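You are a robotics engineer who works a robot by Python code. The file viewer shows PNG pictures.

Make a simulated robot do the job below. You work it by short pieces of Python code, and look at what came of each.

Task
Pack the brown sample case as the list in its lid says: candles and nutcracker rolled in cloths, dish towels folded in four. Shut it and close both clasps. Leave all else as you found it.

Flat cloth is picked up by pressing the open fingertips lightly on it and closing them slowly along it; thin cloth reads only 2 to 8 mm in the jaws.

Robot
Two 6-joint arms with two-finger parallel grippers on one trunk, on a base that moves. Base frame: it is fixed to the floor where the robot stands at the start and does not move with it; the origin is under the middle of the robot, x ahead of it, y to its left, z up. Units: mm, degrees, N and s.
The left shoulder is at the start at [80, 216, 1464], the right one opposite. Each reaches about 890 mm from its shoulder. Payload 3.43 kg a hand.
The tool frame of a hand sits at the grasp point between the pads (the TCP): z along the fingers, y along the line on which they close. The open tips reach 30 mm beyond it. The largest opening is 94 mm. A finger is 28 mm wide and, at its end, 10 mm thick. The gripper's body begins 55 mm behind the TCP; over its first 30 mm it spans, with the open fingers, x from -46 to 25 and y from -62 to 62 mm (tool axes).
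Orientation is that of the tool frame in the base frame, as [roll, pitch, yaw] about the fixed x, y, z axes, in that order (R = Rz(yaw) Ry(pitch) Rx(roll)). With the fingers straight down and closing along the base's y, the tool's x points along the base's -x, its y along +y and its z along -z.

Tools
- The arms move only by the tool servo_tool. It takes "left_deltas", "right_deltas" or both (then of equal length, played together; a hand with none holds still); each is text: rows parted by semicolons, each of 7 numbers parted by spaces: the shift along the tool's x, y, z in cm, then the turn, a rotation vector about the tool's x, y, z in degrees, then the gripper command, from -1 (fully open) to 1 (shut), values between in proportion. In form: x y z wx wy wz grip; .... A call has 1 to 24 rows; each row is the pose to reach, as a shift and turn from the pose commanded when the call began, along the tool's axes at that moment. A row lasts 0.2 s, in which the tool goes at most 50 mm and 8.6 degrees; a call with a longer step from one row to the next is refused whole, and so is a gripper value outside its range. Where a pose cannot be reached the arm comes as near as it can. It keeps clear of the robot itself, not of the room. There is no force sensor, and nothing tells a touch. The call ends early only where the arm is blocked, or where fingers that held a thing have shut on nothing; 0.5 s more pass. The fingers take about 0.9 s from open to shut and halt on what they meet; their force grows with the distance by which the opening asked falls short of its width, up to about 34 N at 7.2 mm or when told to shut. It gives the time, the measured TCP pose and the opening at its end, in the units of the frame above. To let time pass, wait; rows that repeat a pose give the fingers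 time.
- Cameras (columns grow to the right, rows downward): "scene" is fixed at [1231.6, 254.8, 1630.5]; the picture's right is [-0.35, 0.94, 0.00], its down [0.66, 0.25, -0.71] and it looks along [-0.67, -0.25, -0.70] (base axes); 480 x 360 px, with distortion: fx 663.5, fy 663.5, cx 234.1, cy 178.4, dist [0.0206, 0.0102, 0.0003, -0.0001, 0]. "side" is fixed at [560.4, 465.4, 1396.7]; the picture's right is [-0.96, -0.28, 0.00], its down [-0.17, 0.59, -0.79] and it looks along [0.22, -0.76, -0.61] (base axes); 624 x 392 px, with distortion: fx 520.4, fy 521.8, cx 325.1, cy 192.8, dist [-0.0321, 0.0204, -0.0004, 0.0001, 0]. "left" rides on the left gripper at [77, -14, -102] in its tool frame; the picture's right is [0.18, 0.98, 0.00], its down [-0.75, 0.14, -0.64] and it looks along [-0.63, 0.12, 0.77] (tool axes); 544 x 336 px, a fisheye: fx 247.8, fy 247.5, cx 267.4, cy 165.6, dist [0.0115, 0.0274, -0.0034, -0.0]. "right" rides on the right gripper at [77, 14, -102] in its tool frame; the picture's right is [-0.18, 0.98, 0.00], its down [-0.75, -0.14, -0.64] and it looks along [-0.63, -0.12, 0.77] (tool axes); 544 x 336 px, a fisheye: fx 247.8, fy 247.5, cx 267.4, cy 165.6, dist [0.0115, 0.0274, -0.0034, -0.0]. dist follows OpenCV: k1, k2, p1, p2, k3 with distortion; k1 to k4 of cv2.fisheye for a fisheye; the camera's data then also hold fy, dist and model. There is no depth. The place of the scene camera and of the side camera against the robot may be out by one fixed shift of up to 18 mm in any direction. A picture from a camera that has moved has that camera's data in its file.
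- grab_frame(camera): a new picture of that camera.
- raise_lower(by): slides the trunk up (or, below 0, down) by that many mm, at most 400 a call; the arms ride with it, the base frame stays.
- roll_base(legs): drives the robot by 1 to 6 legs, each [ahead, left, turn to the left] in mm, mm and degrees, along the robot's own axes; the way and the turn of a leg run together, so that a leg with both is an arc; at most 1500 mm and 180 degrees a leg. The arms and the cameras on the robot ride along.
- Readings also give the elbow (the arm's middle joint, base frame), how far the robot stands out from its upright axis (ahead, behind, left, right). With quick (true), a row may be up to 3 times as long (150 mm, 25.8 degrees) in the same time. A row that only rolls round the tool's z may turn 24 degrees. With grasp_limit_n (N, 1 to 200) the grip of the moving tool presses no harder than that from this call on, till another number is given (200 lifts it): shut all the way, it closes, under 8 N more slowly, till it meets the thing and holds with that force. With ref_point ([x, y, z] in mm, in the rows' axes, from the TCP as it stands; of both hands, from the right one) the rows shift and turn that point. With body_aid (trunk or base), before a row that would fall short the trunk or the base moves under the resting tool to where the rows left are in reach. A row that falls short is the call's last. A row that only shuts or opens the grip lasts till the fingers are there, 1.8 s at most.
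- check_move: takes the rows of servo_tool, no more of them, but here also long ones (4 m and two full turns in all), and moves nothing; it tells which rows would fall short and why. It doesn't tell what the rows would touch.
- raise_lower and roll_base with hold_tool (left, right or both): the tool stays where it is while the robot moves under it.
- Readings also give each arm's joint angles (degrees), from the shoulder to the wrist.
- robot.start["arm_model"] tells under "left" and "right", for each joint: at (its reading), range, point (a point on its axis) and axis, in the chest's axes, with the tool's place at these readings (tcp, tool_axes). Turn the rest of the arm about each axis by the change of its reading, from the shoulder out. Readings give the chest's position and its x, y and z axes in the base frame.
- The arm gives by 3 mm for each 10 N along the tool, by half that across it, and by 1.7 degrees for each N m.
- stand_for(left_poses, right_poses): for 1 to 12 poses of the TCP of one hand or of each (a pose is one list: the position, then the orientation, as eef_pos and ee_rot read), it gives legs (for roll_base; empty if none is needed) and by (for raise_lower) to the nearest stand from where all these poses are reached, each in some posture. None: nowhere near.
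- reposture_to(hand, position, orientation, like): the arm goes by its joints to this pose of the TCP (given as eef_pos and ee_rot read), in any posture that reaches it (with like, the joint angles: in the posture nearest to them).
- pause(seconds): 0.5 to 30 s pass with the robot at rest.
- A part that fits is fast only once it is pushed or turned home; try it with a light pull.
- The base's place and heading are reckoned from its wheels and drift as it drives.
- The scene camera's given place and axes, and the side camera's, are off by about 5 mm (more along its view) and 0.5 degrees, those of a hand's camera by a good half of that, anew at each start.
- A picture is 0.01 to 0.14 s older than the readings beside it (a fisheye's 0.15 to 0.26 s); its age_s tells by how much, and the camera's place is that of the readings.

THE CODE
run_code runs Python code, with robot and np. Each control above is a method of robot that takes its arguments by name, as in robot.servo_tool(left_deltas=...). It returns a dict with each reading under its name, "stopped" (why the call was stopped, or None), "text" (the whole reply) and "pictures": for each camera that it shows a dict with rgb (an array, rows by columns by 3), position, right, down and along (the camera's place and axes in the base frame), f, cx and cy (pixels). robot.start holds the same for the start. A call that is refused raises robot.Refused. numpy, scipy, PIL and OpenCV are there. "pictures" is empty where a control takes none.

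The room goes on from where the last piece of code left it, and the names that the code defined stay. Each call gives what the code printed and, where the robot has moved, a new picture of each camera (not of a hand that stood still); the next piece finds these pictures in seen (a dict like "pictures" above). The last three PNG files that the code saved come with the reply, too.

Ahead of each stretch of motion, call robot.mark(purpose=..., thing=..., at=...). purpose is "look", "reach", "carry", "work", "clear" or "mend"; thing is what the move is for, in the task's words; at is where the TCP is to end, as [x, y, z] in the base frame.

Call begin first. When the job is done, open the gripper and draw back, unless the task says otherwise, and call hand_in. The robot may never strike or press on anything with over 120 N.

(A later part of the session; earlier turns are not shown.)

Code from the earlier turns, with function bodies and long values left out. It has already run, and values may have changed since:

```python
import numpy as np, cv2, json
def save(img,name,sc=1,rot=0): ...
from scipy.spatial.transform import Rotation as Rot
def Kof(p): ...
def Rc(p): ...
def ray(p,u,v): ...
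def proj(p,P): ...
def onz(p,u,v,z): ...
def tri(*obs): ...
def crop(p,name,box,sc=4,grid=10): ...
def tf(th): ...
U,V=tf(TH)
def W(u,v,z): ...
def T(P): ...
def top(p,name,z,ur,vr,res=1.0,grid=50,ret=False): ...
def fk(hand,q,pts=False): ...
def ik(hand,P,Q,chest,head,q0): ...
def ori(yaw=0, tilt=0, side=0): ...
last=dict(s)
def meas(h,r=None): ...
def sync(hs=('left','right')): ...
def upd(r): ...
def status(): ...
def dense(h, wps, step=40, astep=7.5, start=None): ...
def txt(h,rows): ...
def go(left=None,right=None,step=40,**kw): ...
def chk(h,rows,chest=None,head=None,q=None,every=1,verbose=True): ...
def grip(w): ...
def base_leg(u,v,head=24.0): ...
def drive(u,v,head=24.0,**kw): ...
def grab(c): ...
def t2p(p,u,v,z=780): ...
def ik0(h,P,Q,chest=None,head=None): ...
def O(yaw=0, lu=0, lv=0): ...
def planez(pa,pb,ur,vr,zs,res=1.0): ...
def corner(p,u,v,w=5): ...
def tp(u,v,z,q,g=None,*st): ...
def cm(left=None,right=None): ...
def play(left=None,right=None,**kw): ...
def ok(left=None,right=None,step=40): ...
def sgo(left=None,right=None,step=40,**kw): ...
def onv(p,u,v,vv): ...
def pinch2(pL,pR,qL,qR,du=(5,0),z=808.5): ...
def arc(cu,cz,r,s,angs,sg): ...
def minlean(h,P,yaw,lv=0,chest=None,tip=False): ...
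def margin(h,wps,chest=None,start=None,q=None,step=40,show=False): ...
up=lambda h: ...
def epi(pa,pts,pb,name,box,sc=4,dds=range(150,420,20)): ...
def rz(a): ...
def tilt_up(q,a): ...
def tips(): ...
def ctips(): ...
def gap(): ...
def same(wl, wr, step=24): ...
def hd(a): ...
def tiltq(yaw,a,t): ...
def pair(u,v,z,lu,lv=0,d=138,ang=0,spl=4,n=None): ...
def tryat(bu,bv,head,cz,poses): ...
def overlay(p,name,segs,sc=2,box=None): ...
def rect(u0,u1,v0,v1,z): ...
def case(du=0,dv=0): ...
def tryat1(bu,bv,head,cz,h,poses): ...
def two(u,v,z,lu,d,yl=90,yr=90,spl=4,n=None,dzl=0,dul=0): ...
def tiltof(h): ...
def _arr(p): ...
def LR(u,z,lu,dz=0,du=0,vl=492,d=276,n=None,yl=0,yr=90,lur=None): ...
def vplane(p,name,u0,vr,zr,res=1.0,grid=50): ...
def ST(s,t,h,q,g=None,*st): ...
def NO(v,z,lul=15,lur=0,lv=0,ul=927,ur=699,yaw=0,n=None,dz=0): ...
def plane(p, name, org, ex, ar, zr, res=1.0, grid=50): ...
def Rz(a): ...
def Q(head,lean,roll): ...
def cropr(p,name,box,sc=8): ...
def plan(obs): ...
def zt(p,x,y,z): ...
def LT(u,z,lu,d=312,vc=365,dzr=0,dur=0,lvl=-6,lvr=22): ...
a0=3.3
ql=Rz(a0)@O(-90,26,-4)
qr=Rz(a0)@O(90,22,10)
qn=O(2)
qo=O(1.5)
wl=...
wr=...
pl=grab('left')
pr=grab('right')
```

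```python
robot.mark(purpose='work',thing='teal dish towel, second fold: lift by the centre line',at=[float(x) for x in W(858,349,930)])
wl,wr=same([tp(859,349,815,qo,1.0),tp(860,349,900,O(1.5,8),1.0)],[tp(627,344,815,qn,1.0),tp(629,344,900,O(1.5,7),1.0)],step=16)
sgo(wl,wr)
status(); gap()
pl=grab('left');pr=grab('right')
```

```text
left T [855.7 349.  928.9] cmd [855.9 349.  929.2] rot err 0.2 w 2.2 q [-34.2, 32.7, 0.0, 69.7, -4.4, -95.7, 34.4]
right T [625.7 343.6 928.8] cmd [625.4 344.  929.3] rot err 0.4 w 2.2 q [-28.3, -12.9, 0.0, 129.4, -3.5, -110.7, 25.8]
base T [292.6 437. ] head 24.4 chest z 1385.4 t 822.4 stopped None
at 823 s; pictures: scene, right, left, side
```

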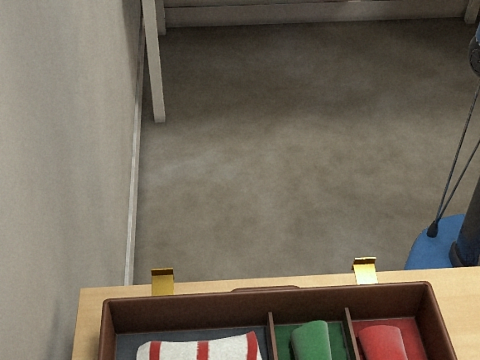

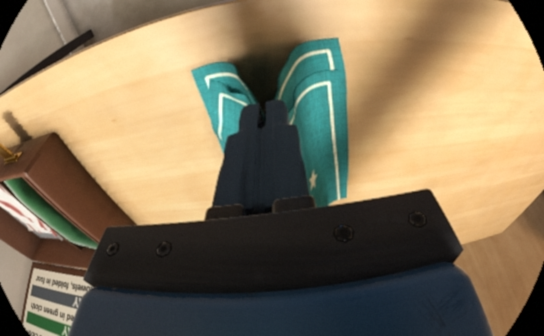

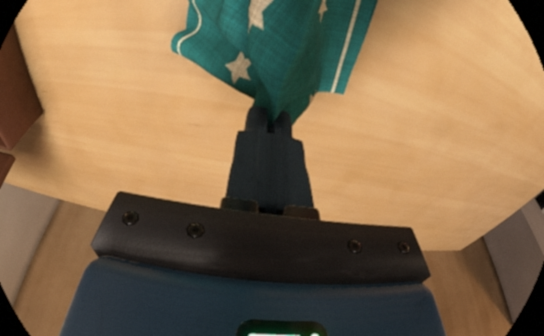

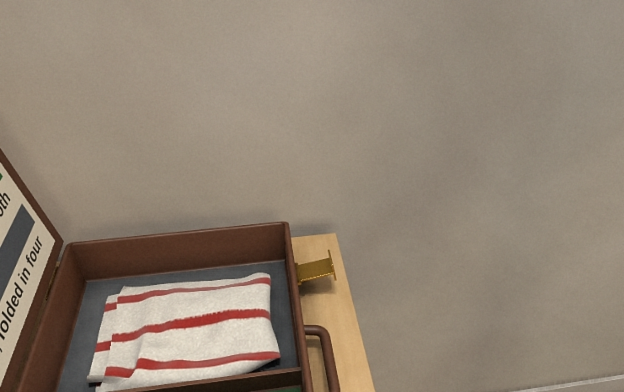

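```python
robot.mark(purpose='carry',thing='teal dish towel, folded in four, to the gray bay',at=[float(x) for x in W(915,-340,1092)])
upd(robot.raise_lower(by=115)); sync()
Rr=Rz(19.5)
wl,wr=same([tp(925,345,1066,Rr@O(0,22),1.0)],[tp(706,268,1066,Rr@O(0,22),1.0)],step=18)
sgo(wl,wr)
drive(345,-50,4.2)
status(); print(tips()); print(last['stands out'])
pl=grab('left');pr=grab('right');ps=grab('side')
top(pr,'tr.png',868,(560,1060),(-520,80),res=0.75)
crop(ps,'cs.png',(0,100,340,392),sc=3,grid=20)
```

```text
left T [ 883.6 -365.8 1094.7] cmd [ 883.6 -365.8 1094.7] rot err 0.0 w 2.2 q [-36.1, 39.3, 0.0, 64.7, -17.8, -91.0, 53.0]
right T [ 651.7 -358.7 1094.6] cmd [ 651.7 -358.7 1094.6] rot err 0.0 w 2.2 q [-3.7, -12.0, 0.0, 135.8, 5.7, -102.2, -12.9]
base T [339.6 -57.1] head 3.1 chest z 1500.5 t 831.0 stopped None
[array([ 894.59360697, -366.28050744, 1067.32920571]), array([ 662.79403092, -359.15305499, 1067.28698415])]
[640.0, 350.0, 380.0, 360.0]
at 834 s; pictures: scene, right, left, side, tr.png, cs.png
```

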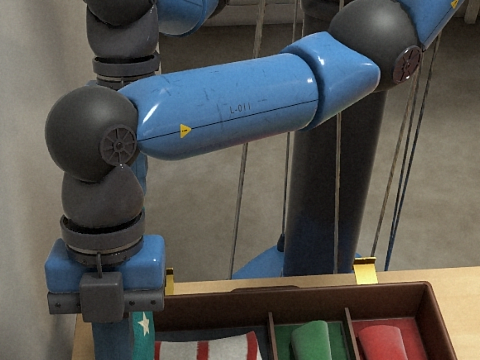

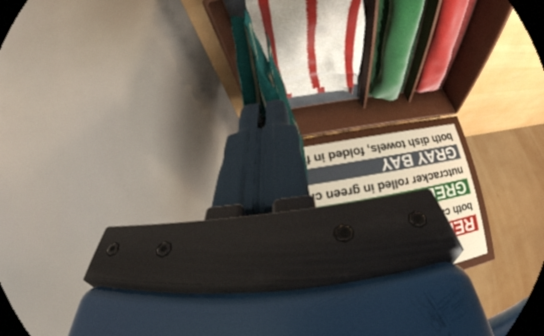

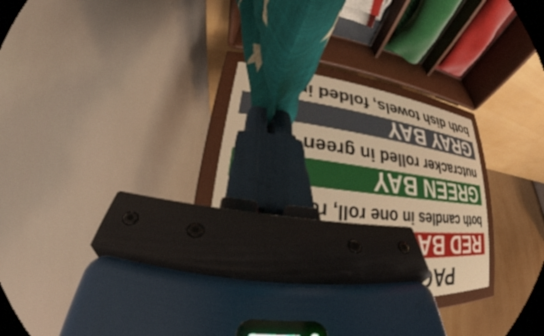

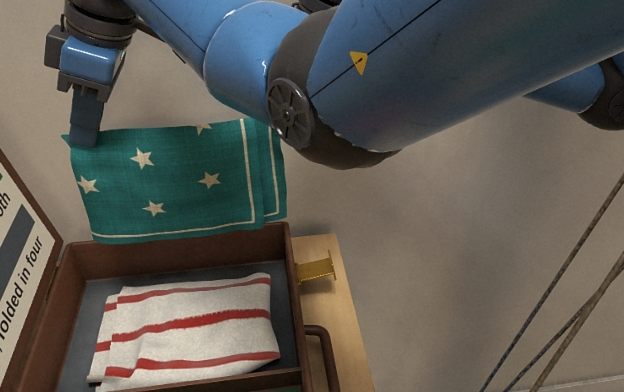

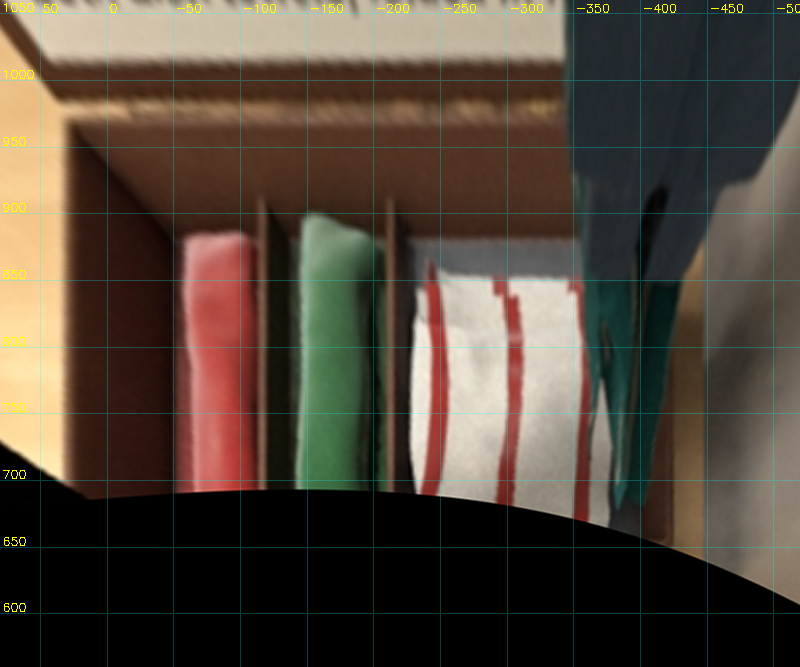

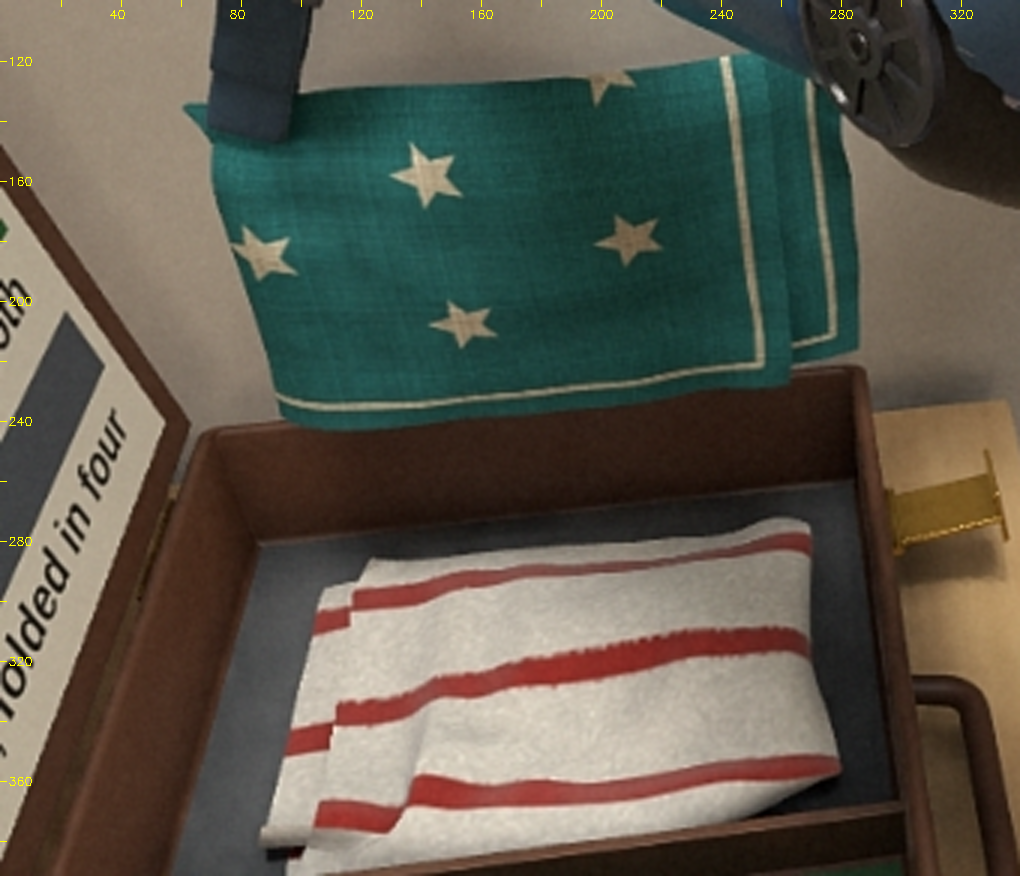

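```python
robot.mark(purpose='carry',thing='teal dish towel, into the gray bay',at=[float(x) for x in W(917,-388,1005)])
P=[NO(-388,1066,22,22,ul=928,ur=695)]
wl,wr=same([p[0] for p in P],[p[1] for p in P],step=16)
sgo(wl,wr)
upd(robot.raise_lower(by=-88)); sync()
status(); print(tips())
pl=grab('left');pr=grab('right');ps=grab('side')
crop(ps,'cs.png',(0,130,340,392),sc=3,grid=20)
```

```text
left T [ 916.9 -390.1 1005.4] cmd [ 916.9 -390.1 1005.4] rot err 0.0 w 2.2 q [-34.7, 48.2, 0.0, 48.0, -18.3, -83.6, 55.7]
right T [ 683.2 -390.9 1005.8] cmd [ 683.2 -390.9 1005.8] rot err 0.0 w 2.2 q [0.6, -5.3, 0.0, 129.4, 8.2, -103.3, -18.2]
base T [337.  -56.4] head 3.2 chest z 1412.6 t 839.0 stopped None
[array([ 928.01576658, -390.01537571,  978.06744702]), array([ 694.28239784, -390.79740763,  978.46744702])]
at 841 s; pictures: scene, right, left, side, cs.png
```

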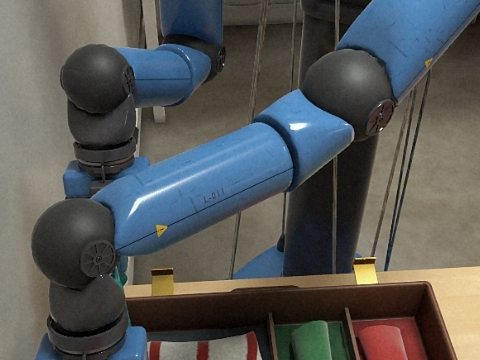

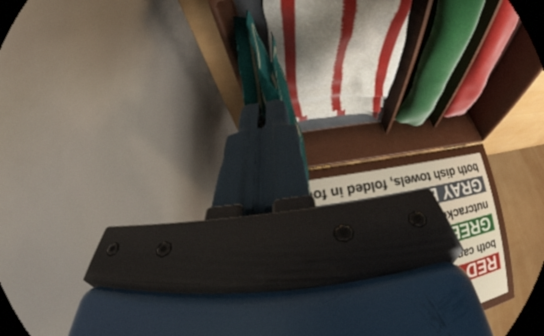

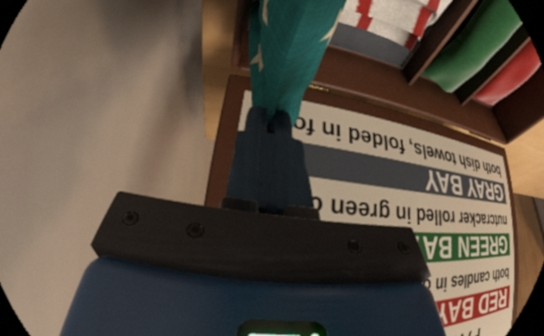

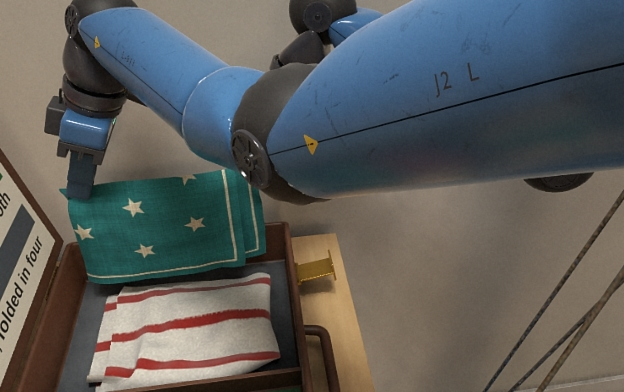

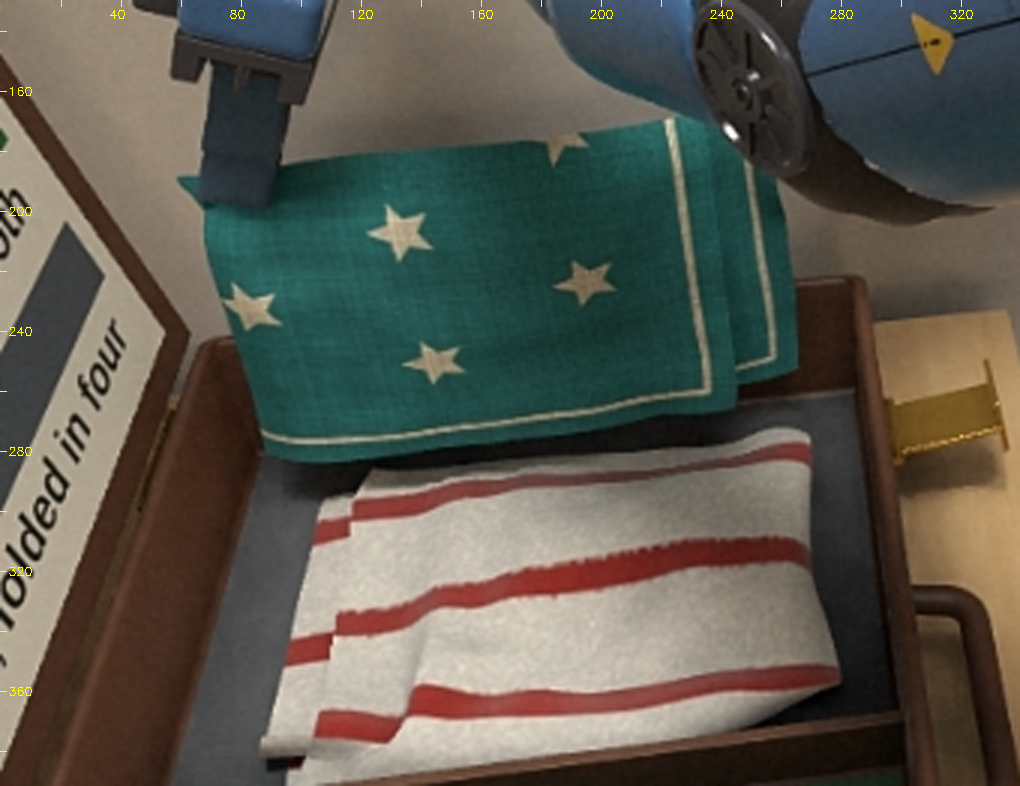

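```python
robot.mark(purpose='carry',thing='teal dish towel, lay it on the white one',at=[float(x) for x in W(922,-226,850)])
kw=dict(ul=928,ur=695)
P=[NO(-376,961,22,21,**kw),NO(-344,934,20,18,-3,**kw),NO(-302,894,17,13,-7,**kw),NO(-262,854,14,8,-11,**kw),NO(-234,824,12,5,-14,**kw)]
wl,wr=same([p[0] for p in P],[p[1] for p in P],step=18)
sgo(wl,wr)
status(); gap()
pl=grab('left');pr=grab('right');ps=grab('side')
top(pr,'tr.png',812,(620,1000),(-460,-140),res=0.5)
top(pl,'tl.png',812,(620,1000),(-460,-140),res=0.5)
```

```text
left T [ 921.5 -226.5  851.2] cmd [ 922.  -226.9  852. ] rot err 0.3 w 2.2 q [-16.4, 21.9, 0.0, 66.8, 4.0, -70.8, 35.3]
right T [ 692.3 -226.6  852. ] cmd [ 692.5 -226.9  852.5] rot err 0.1 w 2.2 q [-38.8, -0.6, 0.0, 97.3, -14.9, -96.2, 16.7]
base T [337.  -56.4] head 3.2 chest z 1412.6 t 844.6 stopped None
at 845 s; pictures: scene, right, left, side, tr.png, tl.png
```

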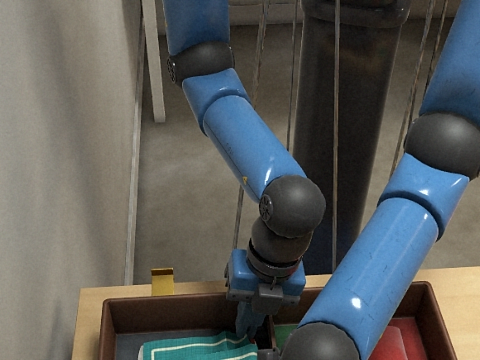

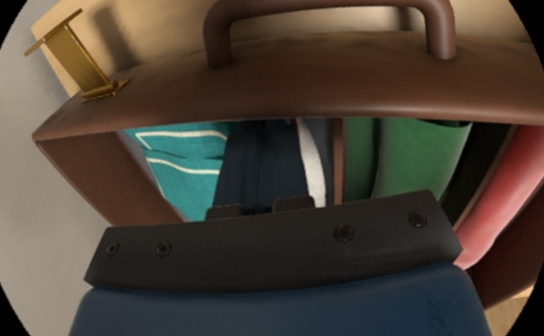

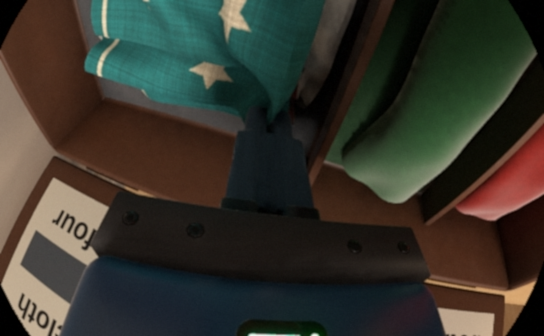

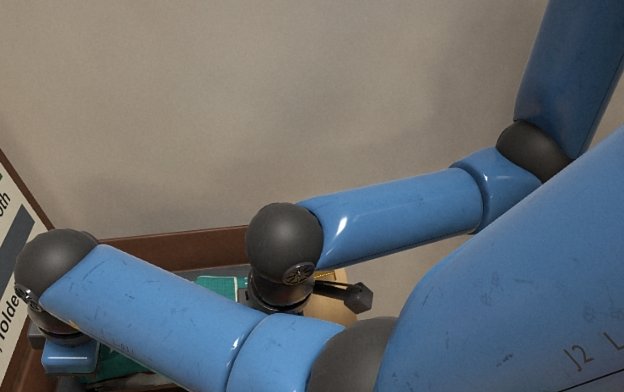

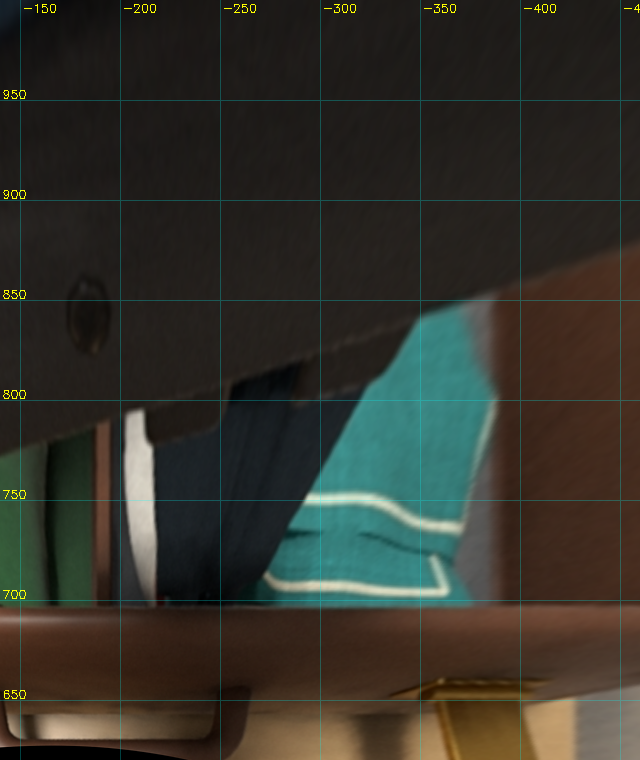

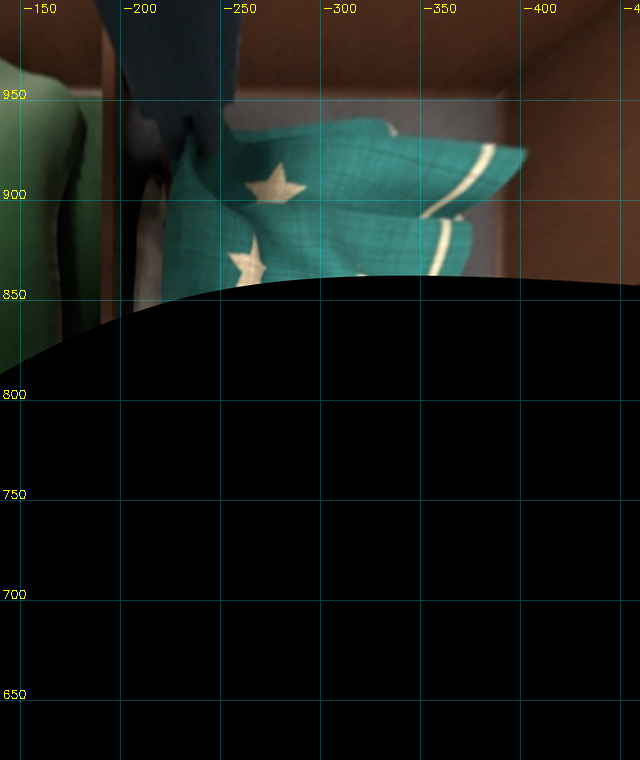

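```python
l=tp(932,-216,830,O(0,12,-14)); r=tp(694,-222,828,O(0,5,-14))
wl,wr=same([l],[r],step=7)
sgo(wl,wr)
status(); gap()
pl=grab('left');pr=grab('right')
top(pl,'tl.png',812,(800,1000),(-460,-140),res=0.4)
crop(pl,'cl.png',(60,0,340,150),sc=4)
```

```text
left T [ 925.9 -208.9  857.1] cmd [ 926.  -208.9  858. ] rot err 0.4 w 2.2 q [-14.4, 20.5, 0.0, 70.1, 4.5, -72.9, 33.3]
right T [ 692.1 -213.6  855.5] cmd [ 691.5 -214.9  856.5] rot err 0.2 w 2.2 q [-40.8, 0.1, 0.0, 97.2, -14.9, -97.2, 18.5]
base T [336.9 -56.4] head 3.2 chest z 1412.6 t 846.4 stopped None
at 846 s; pictures: scene, right, left, side, tl.png, cl.png
```

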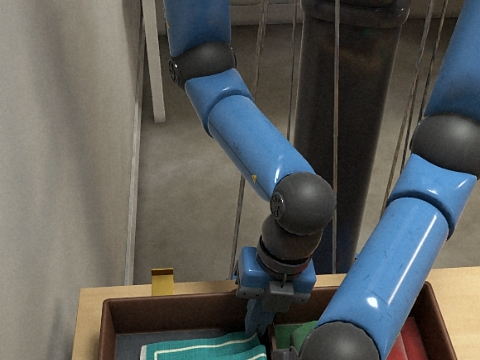

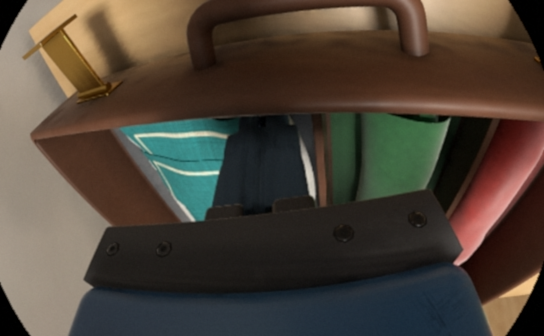

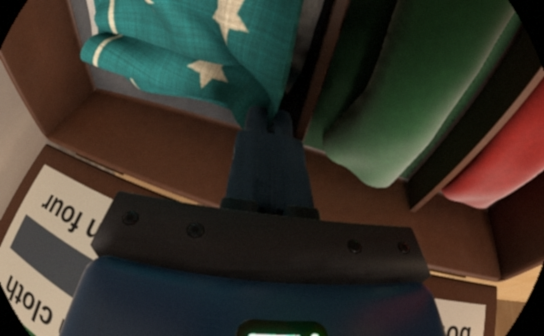

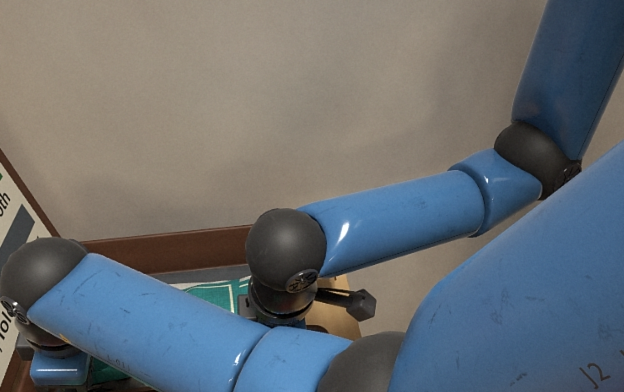

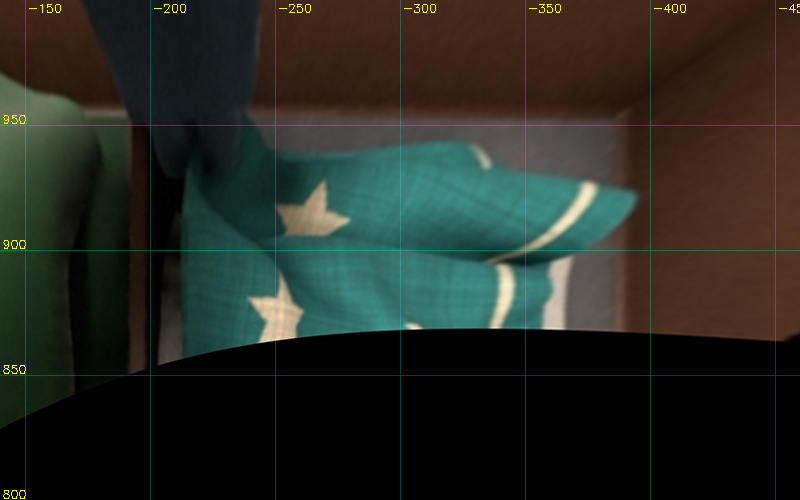

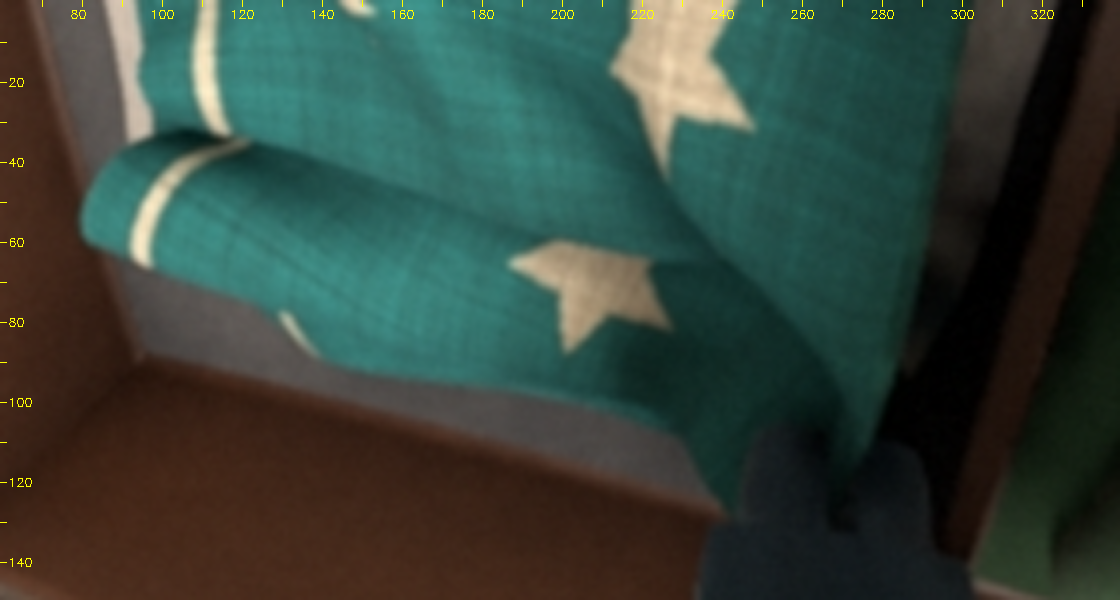

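```python
robot.mark(purpose='clear',thing='teal dish towel in the gray bay',at=[float(x) for x in W(880,-200,1010)])
ql=O(0,12,-14); qr=O(0,5,-14)
wl=[tp(932,-222,819,ql,1.0,-1),tp(932,-224,819,ql,grip(22),-3),tp(928,-216,865,ql,grip(26),-3),tp(880,-200,985,O(0,12,-3),grip(40),-4)]
wr=[tp(694,-226,819,qr,1.0,-1),tp(694,-227,819,qr,grip(22),-3),tp(694,-220,865,qr,grip(26),-3),tp(690,-290,985,O(0,18,-3),grip(40),-4)]
sgo(wl,wr)
status()
pl=grab('left');pr=grab('right');ps=grab('side')
top(pr,'tr.png',815,(620,1000),(-460,-140),res=0.5)
top(pl,'tl.png',815,(620,1000),(-460,-140),res=0.5)
```

```text
left T [ 873.8 -198.2 1013.4] cmd [ 873.9 -198.5 1013.8] rot err 0.3 w 40.4 q [-21.1, 20.7, 0.0, 99.5, -6.1, -109.3, 38.9]
right T [ 681.1 -287.7 1012.7] cmd [ 680.9 -288.5 1013. ] rot err 0.1 w 40.4 q [-22.7, -5.6, 0.0, 132.1, -3.8, -108.6, 0.4]
base T [336.9 -56.4] head 3.2 chest z 1412.6 t 850.0 stopped None
at 850 s; pictures: scene, right, left, side, tr.png, tl.png
```

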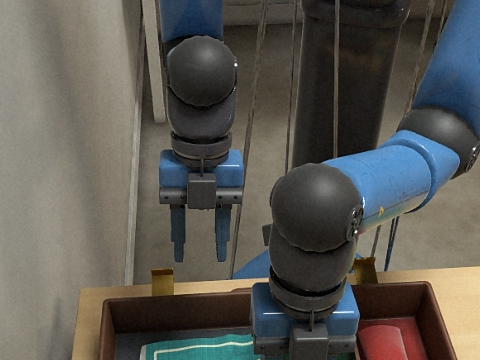

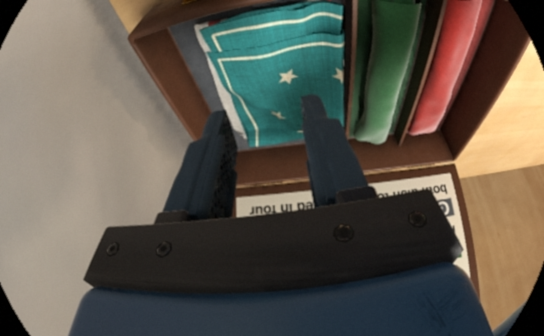

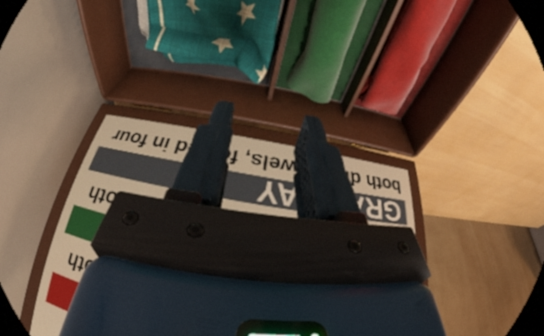

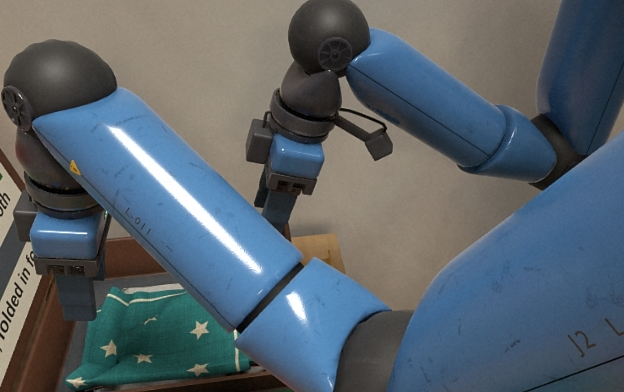

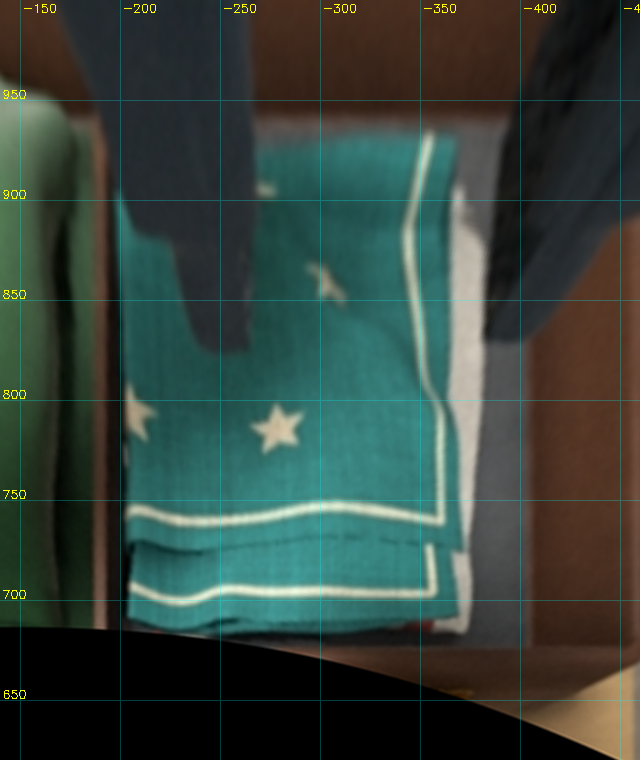

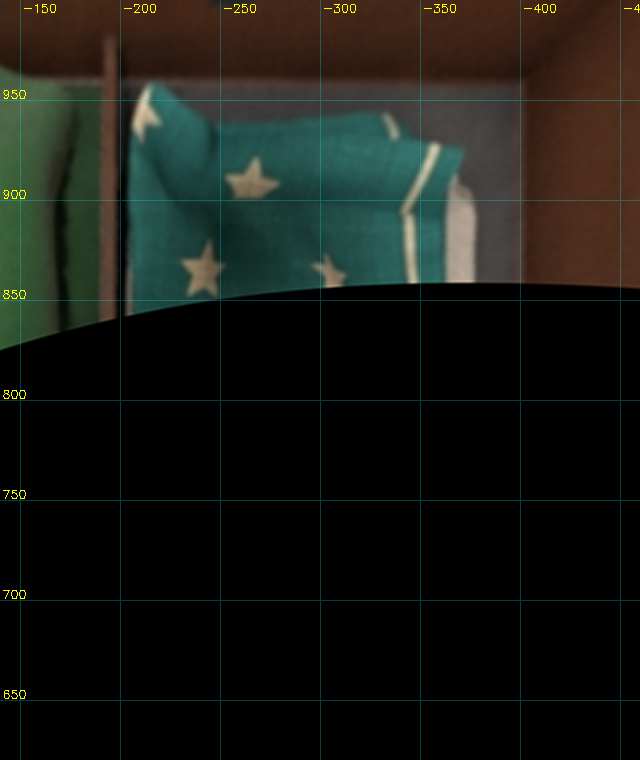

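```python
pl=grab('left');pr=grab('right');ps=grab('side');pc=grab('scene')
crop(ps,'cs.png',(0,120,120,392),sc=4,grid=20)
crop(pl,'cl.png',(330,60,480,336),sc=4,grid=10)
crop(pc,'cc.png',(130,240,400,320),sc=4,grid=10)
```

```text
at 850 s; pictures: cs.png, cl.png, cc.png
```

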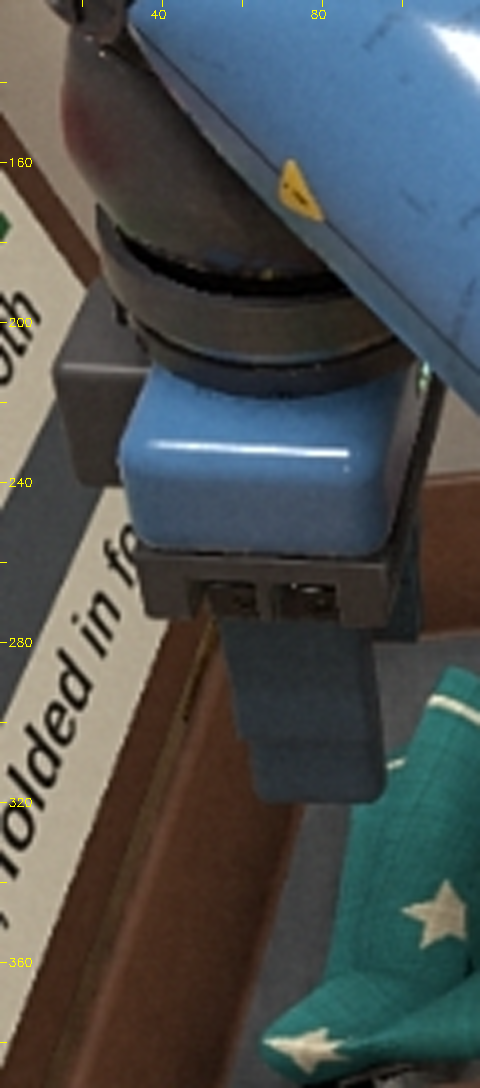

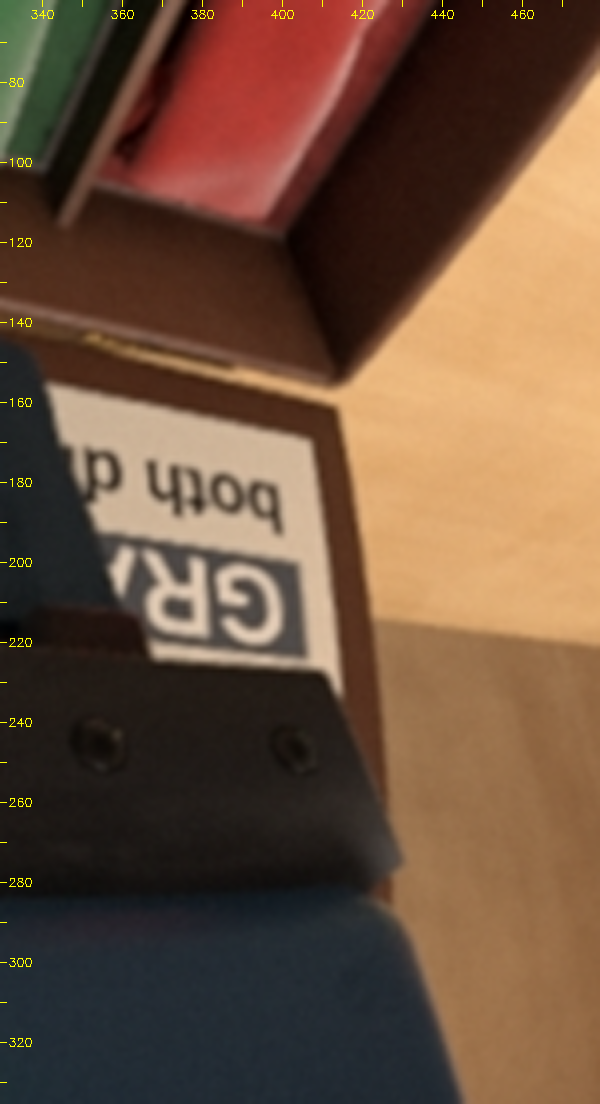

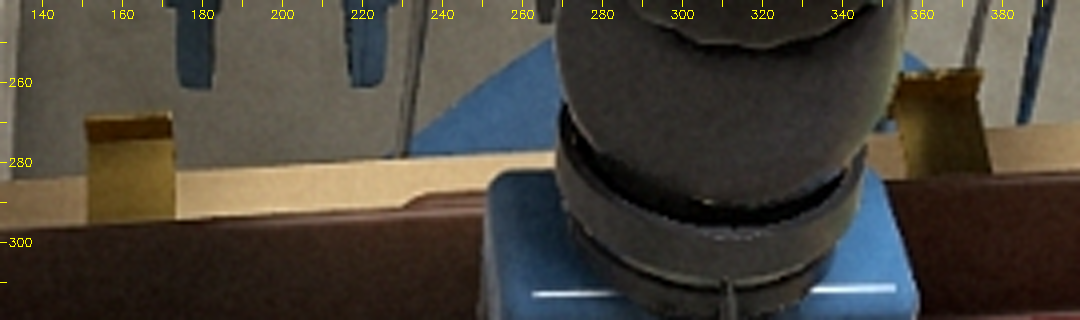

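```python
HU,HZ=982.,868.
def lidq(th,pitch=0):
    # fingers along -V, camera on the outer radial side; th = lid angle from shut (deg)
    r=-np.cos(np.radians(th))*U+np.sin(np.radians(th))*np.array([0,0,1.])
    z=-V*np.cos(np.radians(pitch))-r*np.sin(np.radians(pitch)); x=r*np.cos(np.radians(pitch))-V*np.sin(np.radians(pitch))
    return np.c_[x,np.cross(z,x),z]
def lidp(th,r,v,n=0):
    t=np.radians(th); return (HU-r*np.cos(t)+n*np.sin(t),v,HZ+r*np.sin(t)+n*np.cos(t))
R_=tp(590,-340,1000,O(0,15,0),grip(30))
tryat(337,-56,3.2,1412,[(tp(*lidp(th,270,5,4),lidq(th,pt)),R_) for th,pt in [(105,10),(80,10),(50,10),(25,5),(3,0)]])
wl=[tp(915,20,1060,O(45,8,-35),grip(50),-9),tp(*lidp(105,275,110,0),lidq(105,10),grip(56),-10)]
wr=[tp(590,-340,1000,O(0,15,0),grip(30),-6)]
print(ok(wl,wr))
```

```text
[1057.   34. 1133.] [(0.0, [32, 41, 56, 82, -105, 110]), (0.0, [-5, -17, 146, 4, -115, -14])]
[ 938.   34. 1140.] [(0.0, [36, 18, 96, 86, -106, 102]), (0.0, [-5, -17, 146, 4, -115, -14])]
[ 808.   34. 1081.] [(0.0, [43, -6, 113, 87, -107, 66]), (0.0, [-5, -17, 146, 4, -115, -14])]
[737.  34. 987.] [(0.0, [49, -15, 101, 86, -113, 20]), (0.0, [-5, -17, 146, 4, -115, -14])]
[713.  35. 886.] [(5.0, [49, -10, 76, 78, -115, -24]), (0.0, [-5, -17, 146, 4, -115, -14])]
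19 rows; left hand would fall short: row 6, 7, 8, 9, 10, 11, 12, 13, 14, 15, 16, 17, 18, 19 (row 6: joint 5 at its end (1 is at the shoulder); short by 20.0 mm and 4.0 degrees; another posture of the arm reaches the last pose; with body_aid the robot looks for a place from which the rows are in reach)
False
at 850 s; pictures: scene, side
```

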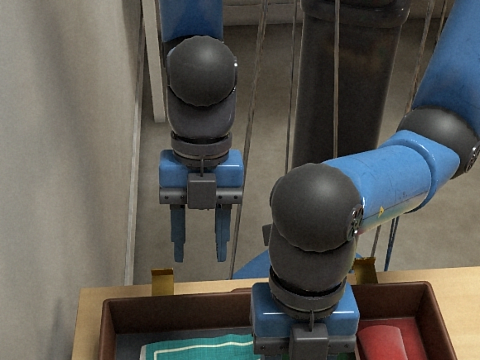

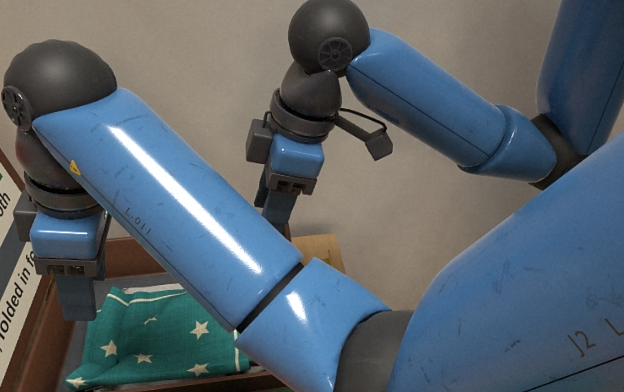

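```python
tryat(337,-56,3.2,1412,[(tp(*lidp(th,270,v,4),Rz(yz)@lidq(th,pt)),R_) for th,pt,v,yz in [(105,5,95,12),(105,5,5,6),(80,8,5,4),(50,12,5,0),(25,15,5,0),(3,18,5,0),(3,18,70,0)]])
wl=[tp(920,-20,1040,O(40,25,-30),grip(50),-9),tp(*lidp(105,270,95,0),Rz(12)@lidq(105,5),grip(56),-11)]
wr=[tp(595,-340,985,O(0,16,0),grip(30),-6)]
print(ok(wl,wr))
```

```text
[1050.  124. 1130.] [(0.0, [42, 35, 63, 87, -102, 113]), (0.0, [-5, -17, 146, 4, -115, -14])]
[1053.   34. 1130.] [(0.0, [33, 35, 64, 86, -98, 113]), (0.0, [-5, -17, 146, 4, -115, -14])]
[ 936.   34. 1139.] [(0.0, [36, 16, 98, 87, -102, 102]), (0.0, [-5, -17, 146, 4, -115, -14])]
[ 808.   34. 1082.] [(0.0, [43, -6, 115, 86, -106, 66]), (0.0, [-5, -17, 146, 4, -115, -14])]
[732.  33. 989.] [(0.0, [52, -21, 109, 83, -107, 20]), (0.0, [-5, -17, 146, 4, -115, -14])]
[703.  33. 887.] [(0.0, [58, -20, 84, 81, -106, -24]), (0.0, [-5, -17, 146, 4, -115, -14])]
[703.  98. 887.] [(13.7, [68, -14, 80, 76, -115, -24]), (0.0, [-5, -17, 146, 4, -115, -14])]
True
at 850 s; pictures: scene, side
```

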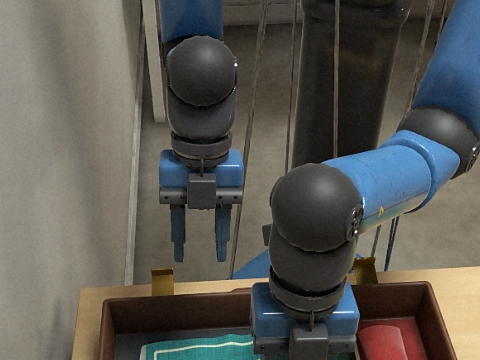

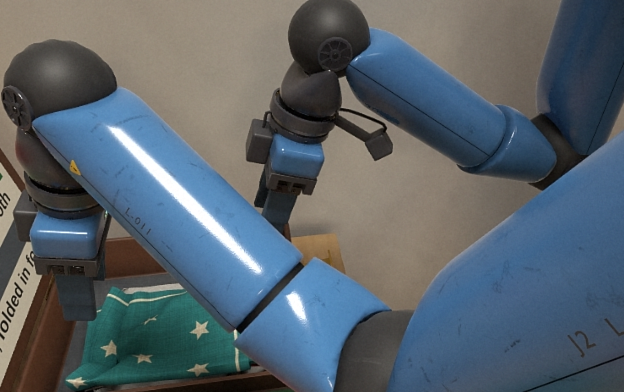

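```python
robot.mark(purpose='reach',thing='lid of the sample case',at=[float(x) for x in W(1050,124,1130)])
go(wl,wr)
status(); print(tips())
pl=grab('left');pr=grab('right'); pLid1=pl
plane(pl,'vl.png',(0,32),(-1,0),(-1150,-850),(820,1230),res=0.5,grid=20)
```

```text
Traceback (most recent call last):
  File "code259", line 3, in <module>
    go(wl,wr)
    ~~^^^^^^^
  File "code5", line 74, in go
    return play(dense('left',left,step) if left else None,dense('right',right,step) if right else None,**kw)
  File "code30", line 8, in play
    r=robot.servo_tool(**{h+'_deltas':txt(h,rs[h][i:i+m]) for h in rs},**kw); upd(r)
Refused: row 10 steps farther than a row can; nothing moved
at 850 s; pictures: scene, side
```

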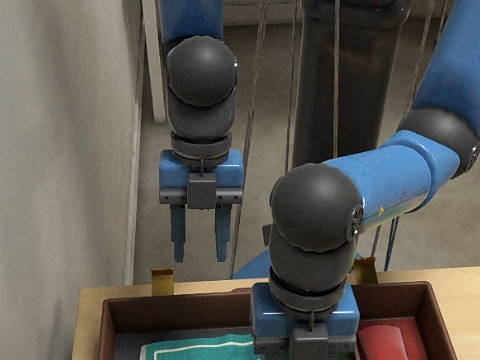

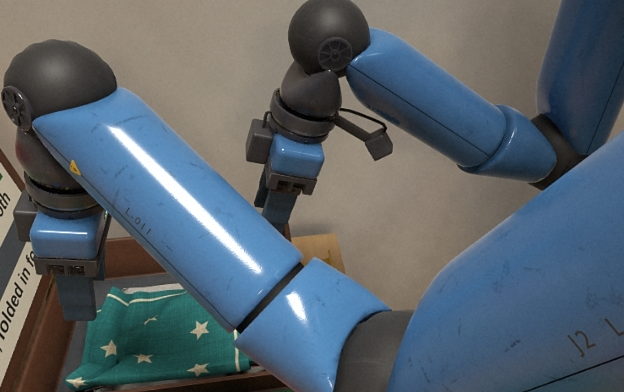

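```python
q1=O(45,28,-35); q3=Rz(12)@lidq(105,5)
from scipy.spatial.transform import Slerp
q2=Slerp([0,1],Rot.from_matrix([q1,q3]))(0.6).as_matrix()
wl=[tp(920,-10,1040,q1,grip(50)),tp(990,80,1095,q2,grip(56)),tp(*lidp(105,270,95,0),q3,grip(56))]
wr=[tp(595,-340,985,O(0,16,0),grip(30),-6)]
sgo(wl,wr)
status(); print(tips())
pl=grab('left');pr=grab('right'); pLid1=pl
plane(pl,'vl.png',(0,32),(-1,0),(-1150,-850),(820,1230),res=0.5,grid=20)
```

```text
left T [1046.6  124.6 1131.1] cmd [1046.4  123.9 1131.3] rot err 0.2 w 56.4 q [42.9, 34.6, 0.0, 64.4, 86.9, -101.8, 113.5]
right T [ 587.3 -338.1 1012.7] cmd [ 586.9 -340.  1013.4] rot err 0.2 w 30.4 q [-5.7, -18.8, 0.0, 143.9, 4.3, -109.7, -13.1]
base T [337.  -56.4] head 3.2 chest z 1412.6 t 855.7 stopped None
[array([1052.04402316,   95.71854451, 1128.62781536]), array([ 595.43111045, -338.19494561,  984.32867458])]
at 856 s; pictures: scene, right, left, side, vl.png
```

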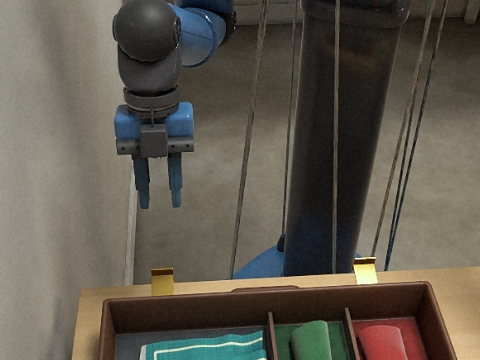

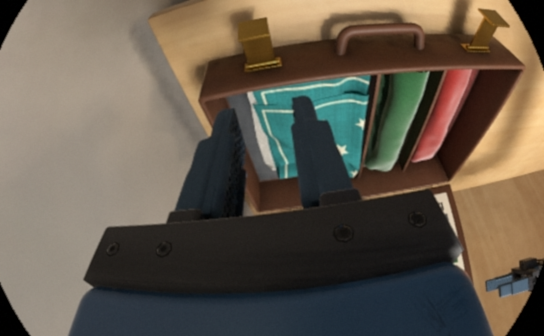

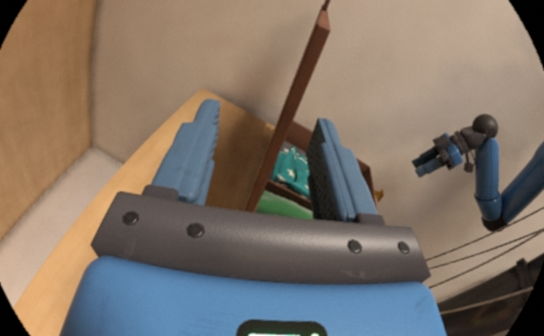

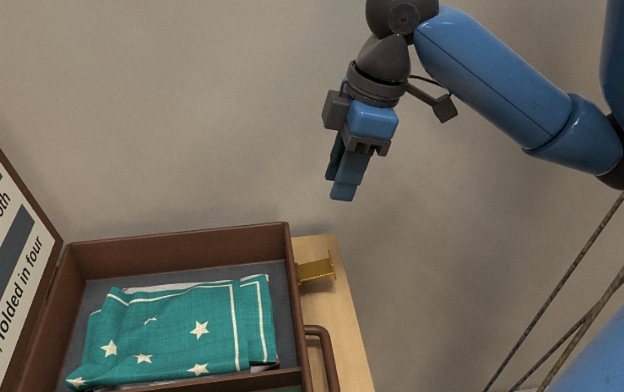

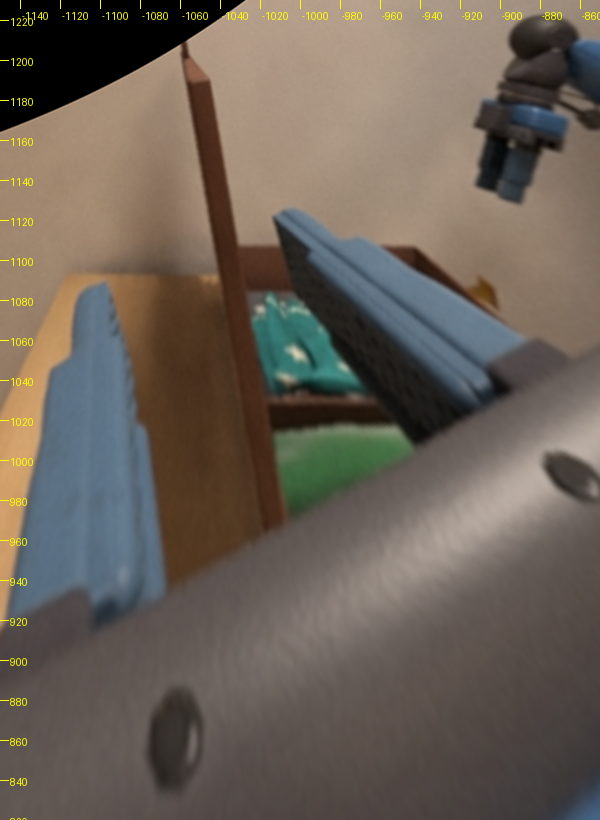

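```python
HU,HZ=985.,868.
robot.mark(purpose='work',thing='lid of the sample case, shut it',at=[float(x) for x in W(725,35,960)])
wl=[tp(*lidp(99.6,270,45,10.5),Rz(6)@lidq(99.6,5),grip(44),-2),tp(*lidp(99.6,270,4,10.5),Rz(3)@lidq(99.6,5),grip(36),-2),(None,None,grip(19),-2)]
for th in np.arange(94,13,-5.7): wl.append(tp(*lidp(th,270,4,10.5),Rz(3*max(0,(th-70)/30))@lidq(th,5+(100-th)*0.14),grip(19),-1))
print(th,len(wl))
sgo(wl,None)
status(); print(tips()); gap()
pl=grab('left');pr=grab('right')
plane(pl,'vl.png',(0,30),(-1,0),(-1020,-600),(760,1030),res=0.5,grid=10)
```

```text
14.19999999999996 18
21 rows; left hand would fall short: row 17, 18, 19, 20, 21 (row 17: the arm would meet the robot's body; short by 7.0 mm and 1.0 degrees; the last pose is in reach with the trunk moved by -650.0 mm; with body_aid the robot looks for a place from which the rows are in reach)
Traceback (most recent call last):
  File "code261", line 7, in <module>
    sgo(wl,None)
    ~~~^^^^^^^^^
  File "code30", line 25, in sgo
    if not ok(left,right,step): raise RuntimeError('not in reach; nothing moved')
                                ^^^^^^^^^^^^^^^^^^^^^^^^^^^^^^^^^^^^^^^^^^^^^^^^^
RuntimeError: not in reach; nothing moved
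at 856 s; pictures: scene, side
```

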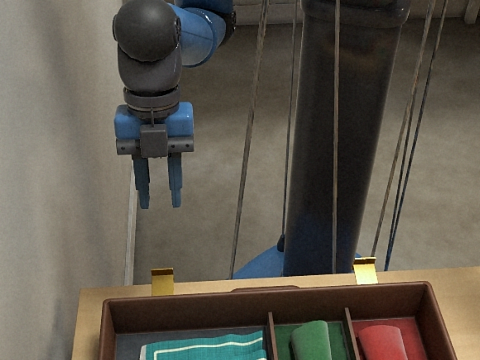

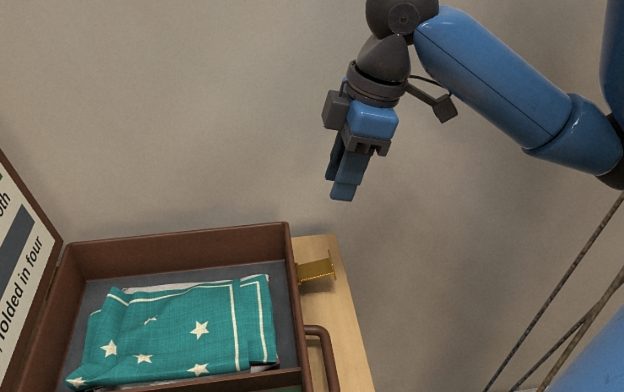

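```python
wl=wl[:3]
for th in np.arange(94,53,-5.7): wl.append(tp(*lidp(th,270,4,10.5),Rz(3*max(0,(th-70)/30))@lidq(th,5+(100-th)*0.14),grip(19),-1))
print(th)
sgo(wl,None)
status(); print(tips()); gap()
pl=grab('left');pr=grab('right')
plane(pl,'vl.png',(0,30),(-1,0),(-1060,-640),(820,1200),res=0.5,grid=10)
```

```text
54.09999999999998
left T [ 829.7   33.2 1097.2] cmd [ 831.8   32.9 1097.6] rot err 0.2 w 19.6 q [41.5, -1.9, 0.0, 113.2, 86.1, -105.9, 73.1]
right T [ 586.6 -338.3 1012.9] cmd [ 586.9 -340.  1013.4] rot err 0.2 w 30.4 q [-5.7, -18.8, 0.0, 143.9, 4.3, -109.7, -13.1]
base T [336.9 -56.4] head 3.2 chest z 1412.6 t 859.8 stopped None
[array([ 833.24911735,    4.27790297, 1092.49148556]), array([ 594.67961486, -338.40767635,  984.52867458])]
at 860 s; pictures: scene, left, side, vl.png
```

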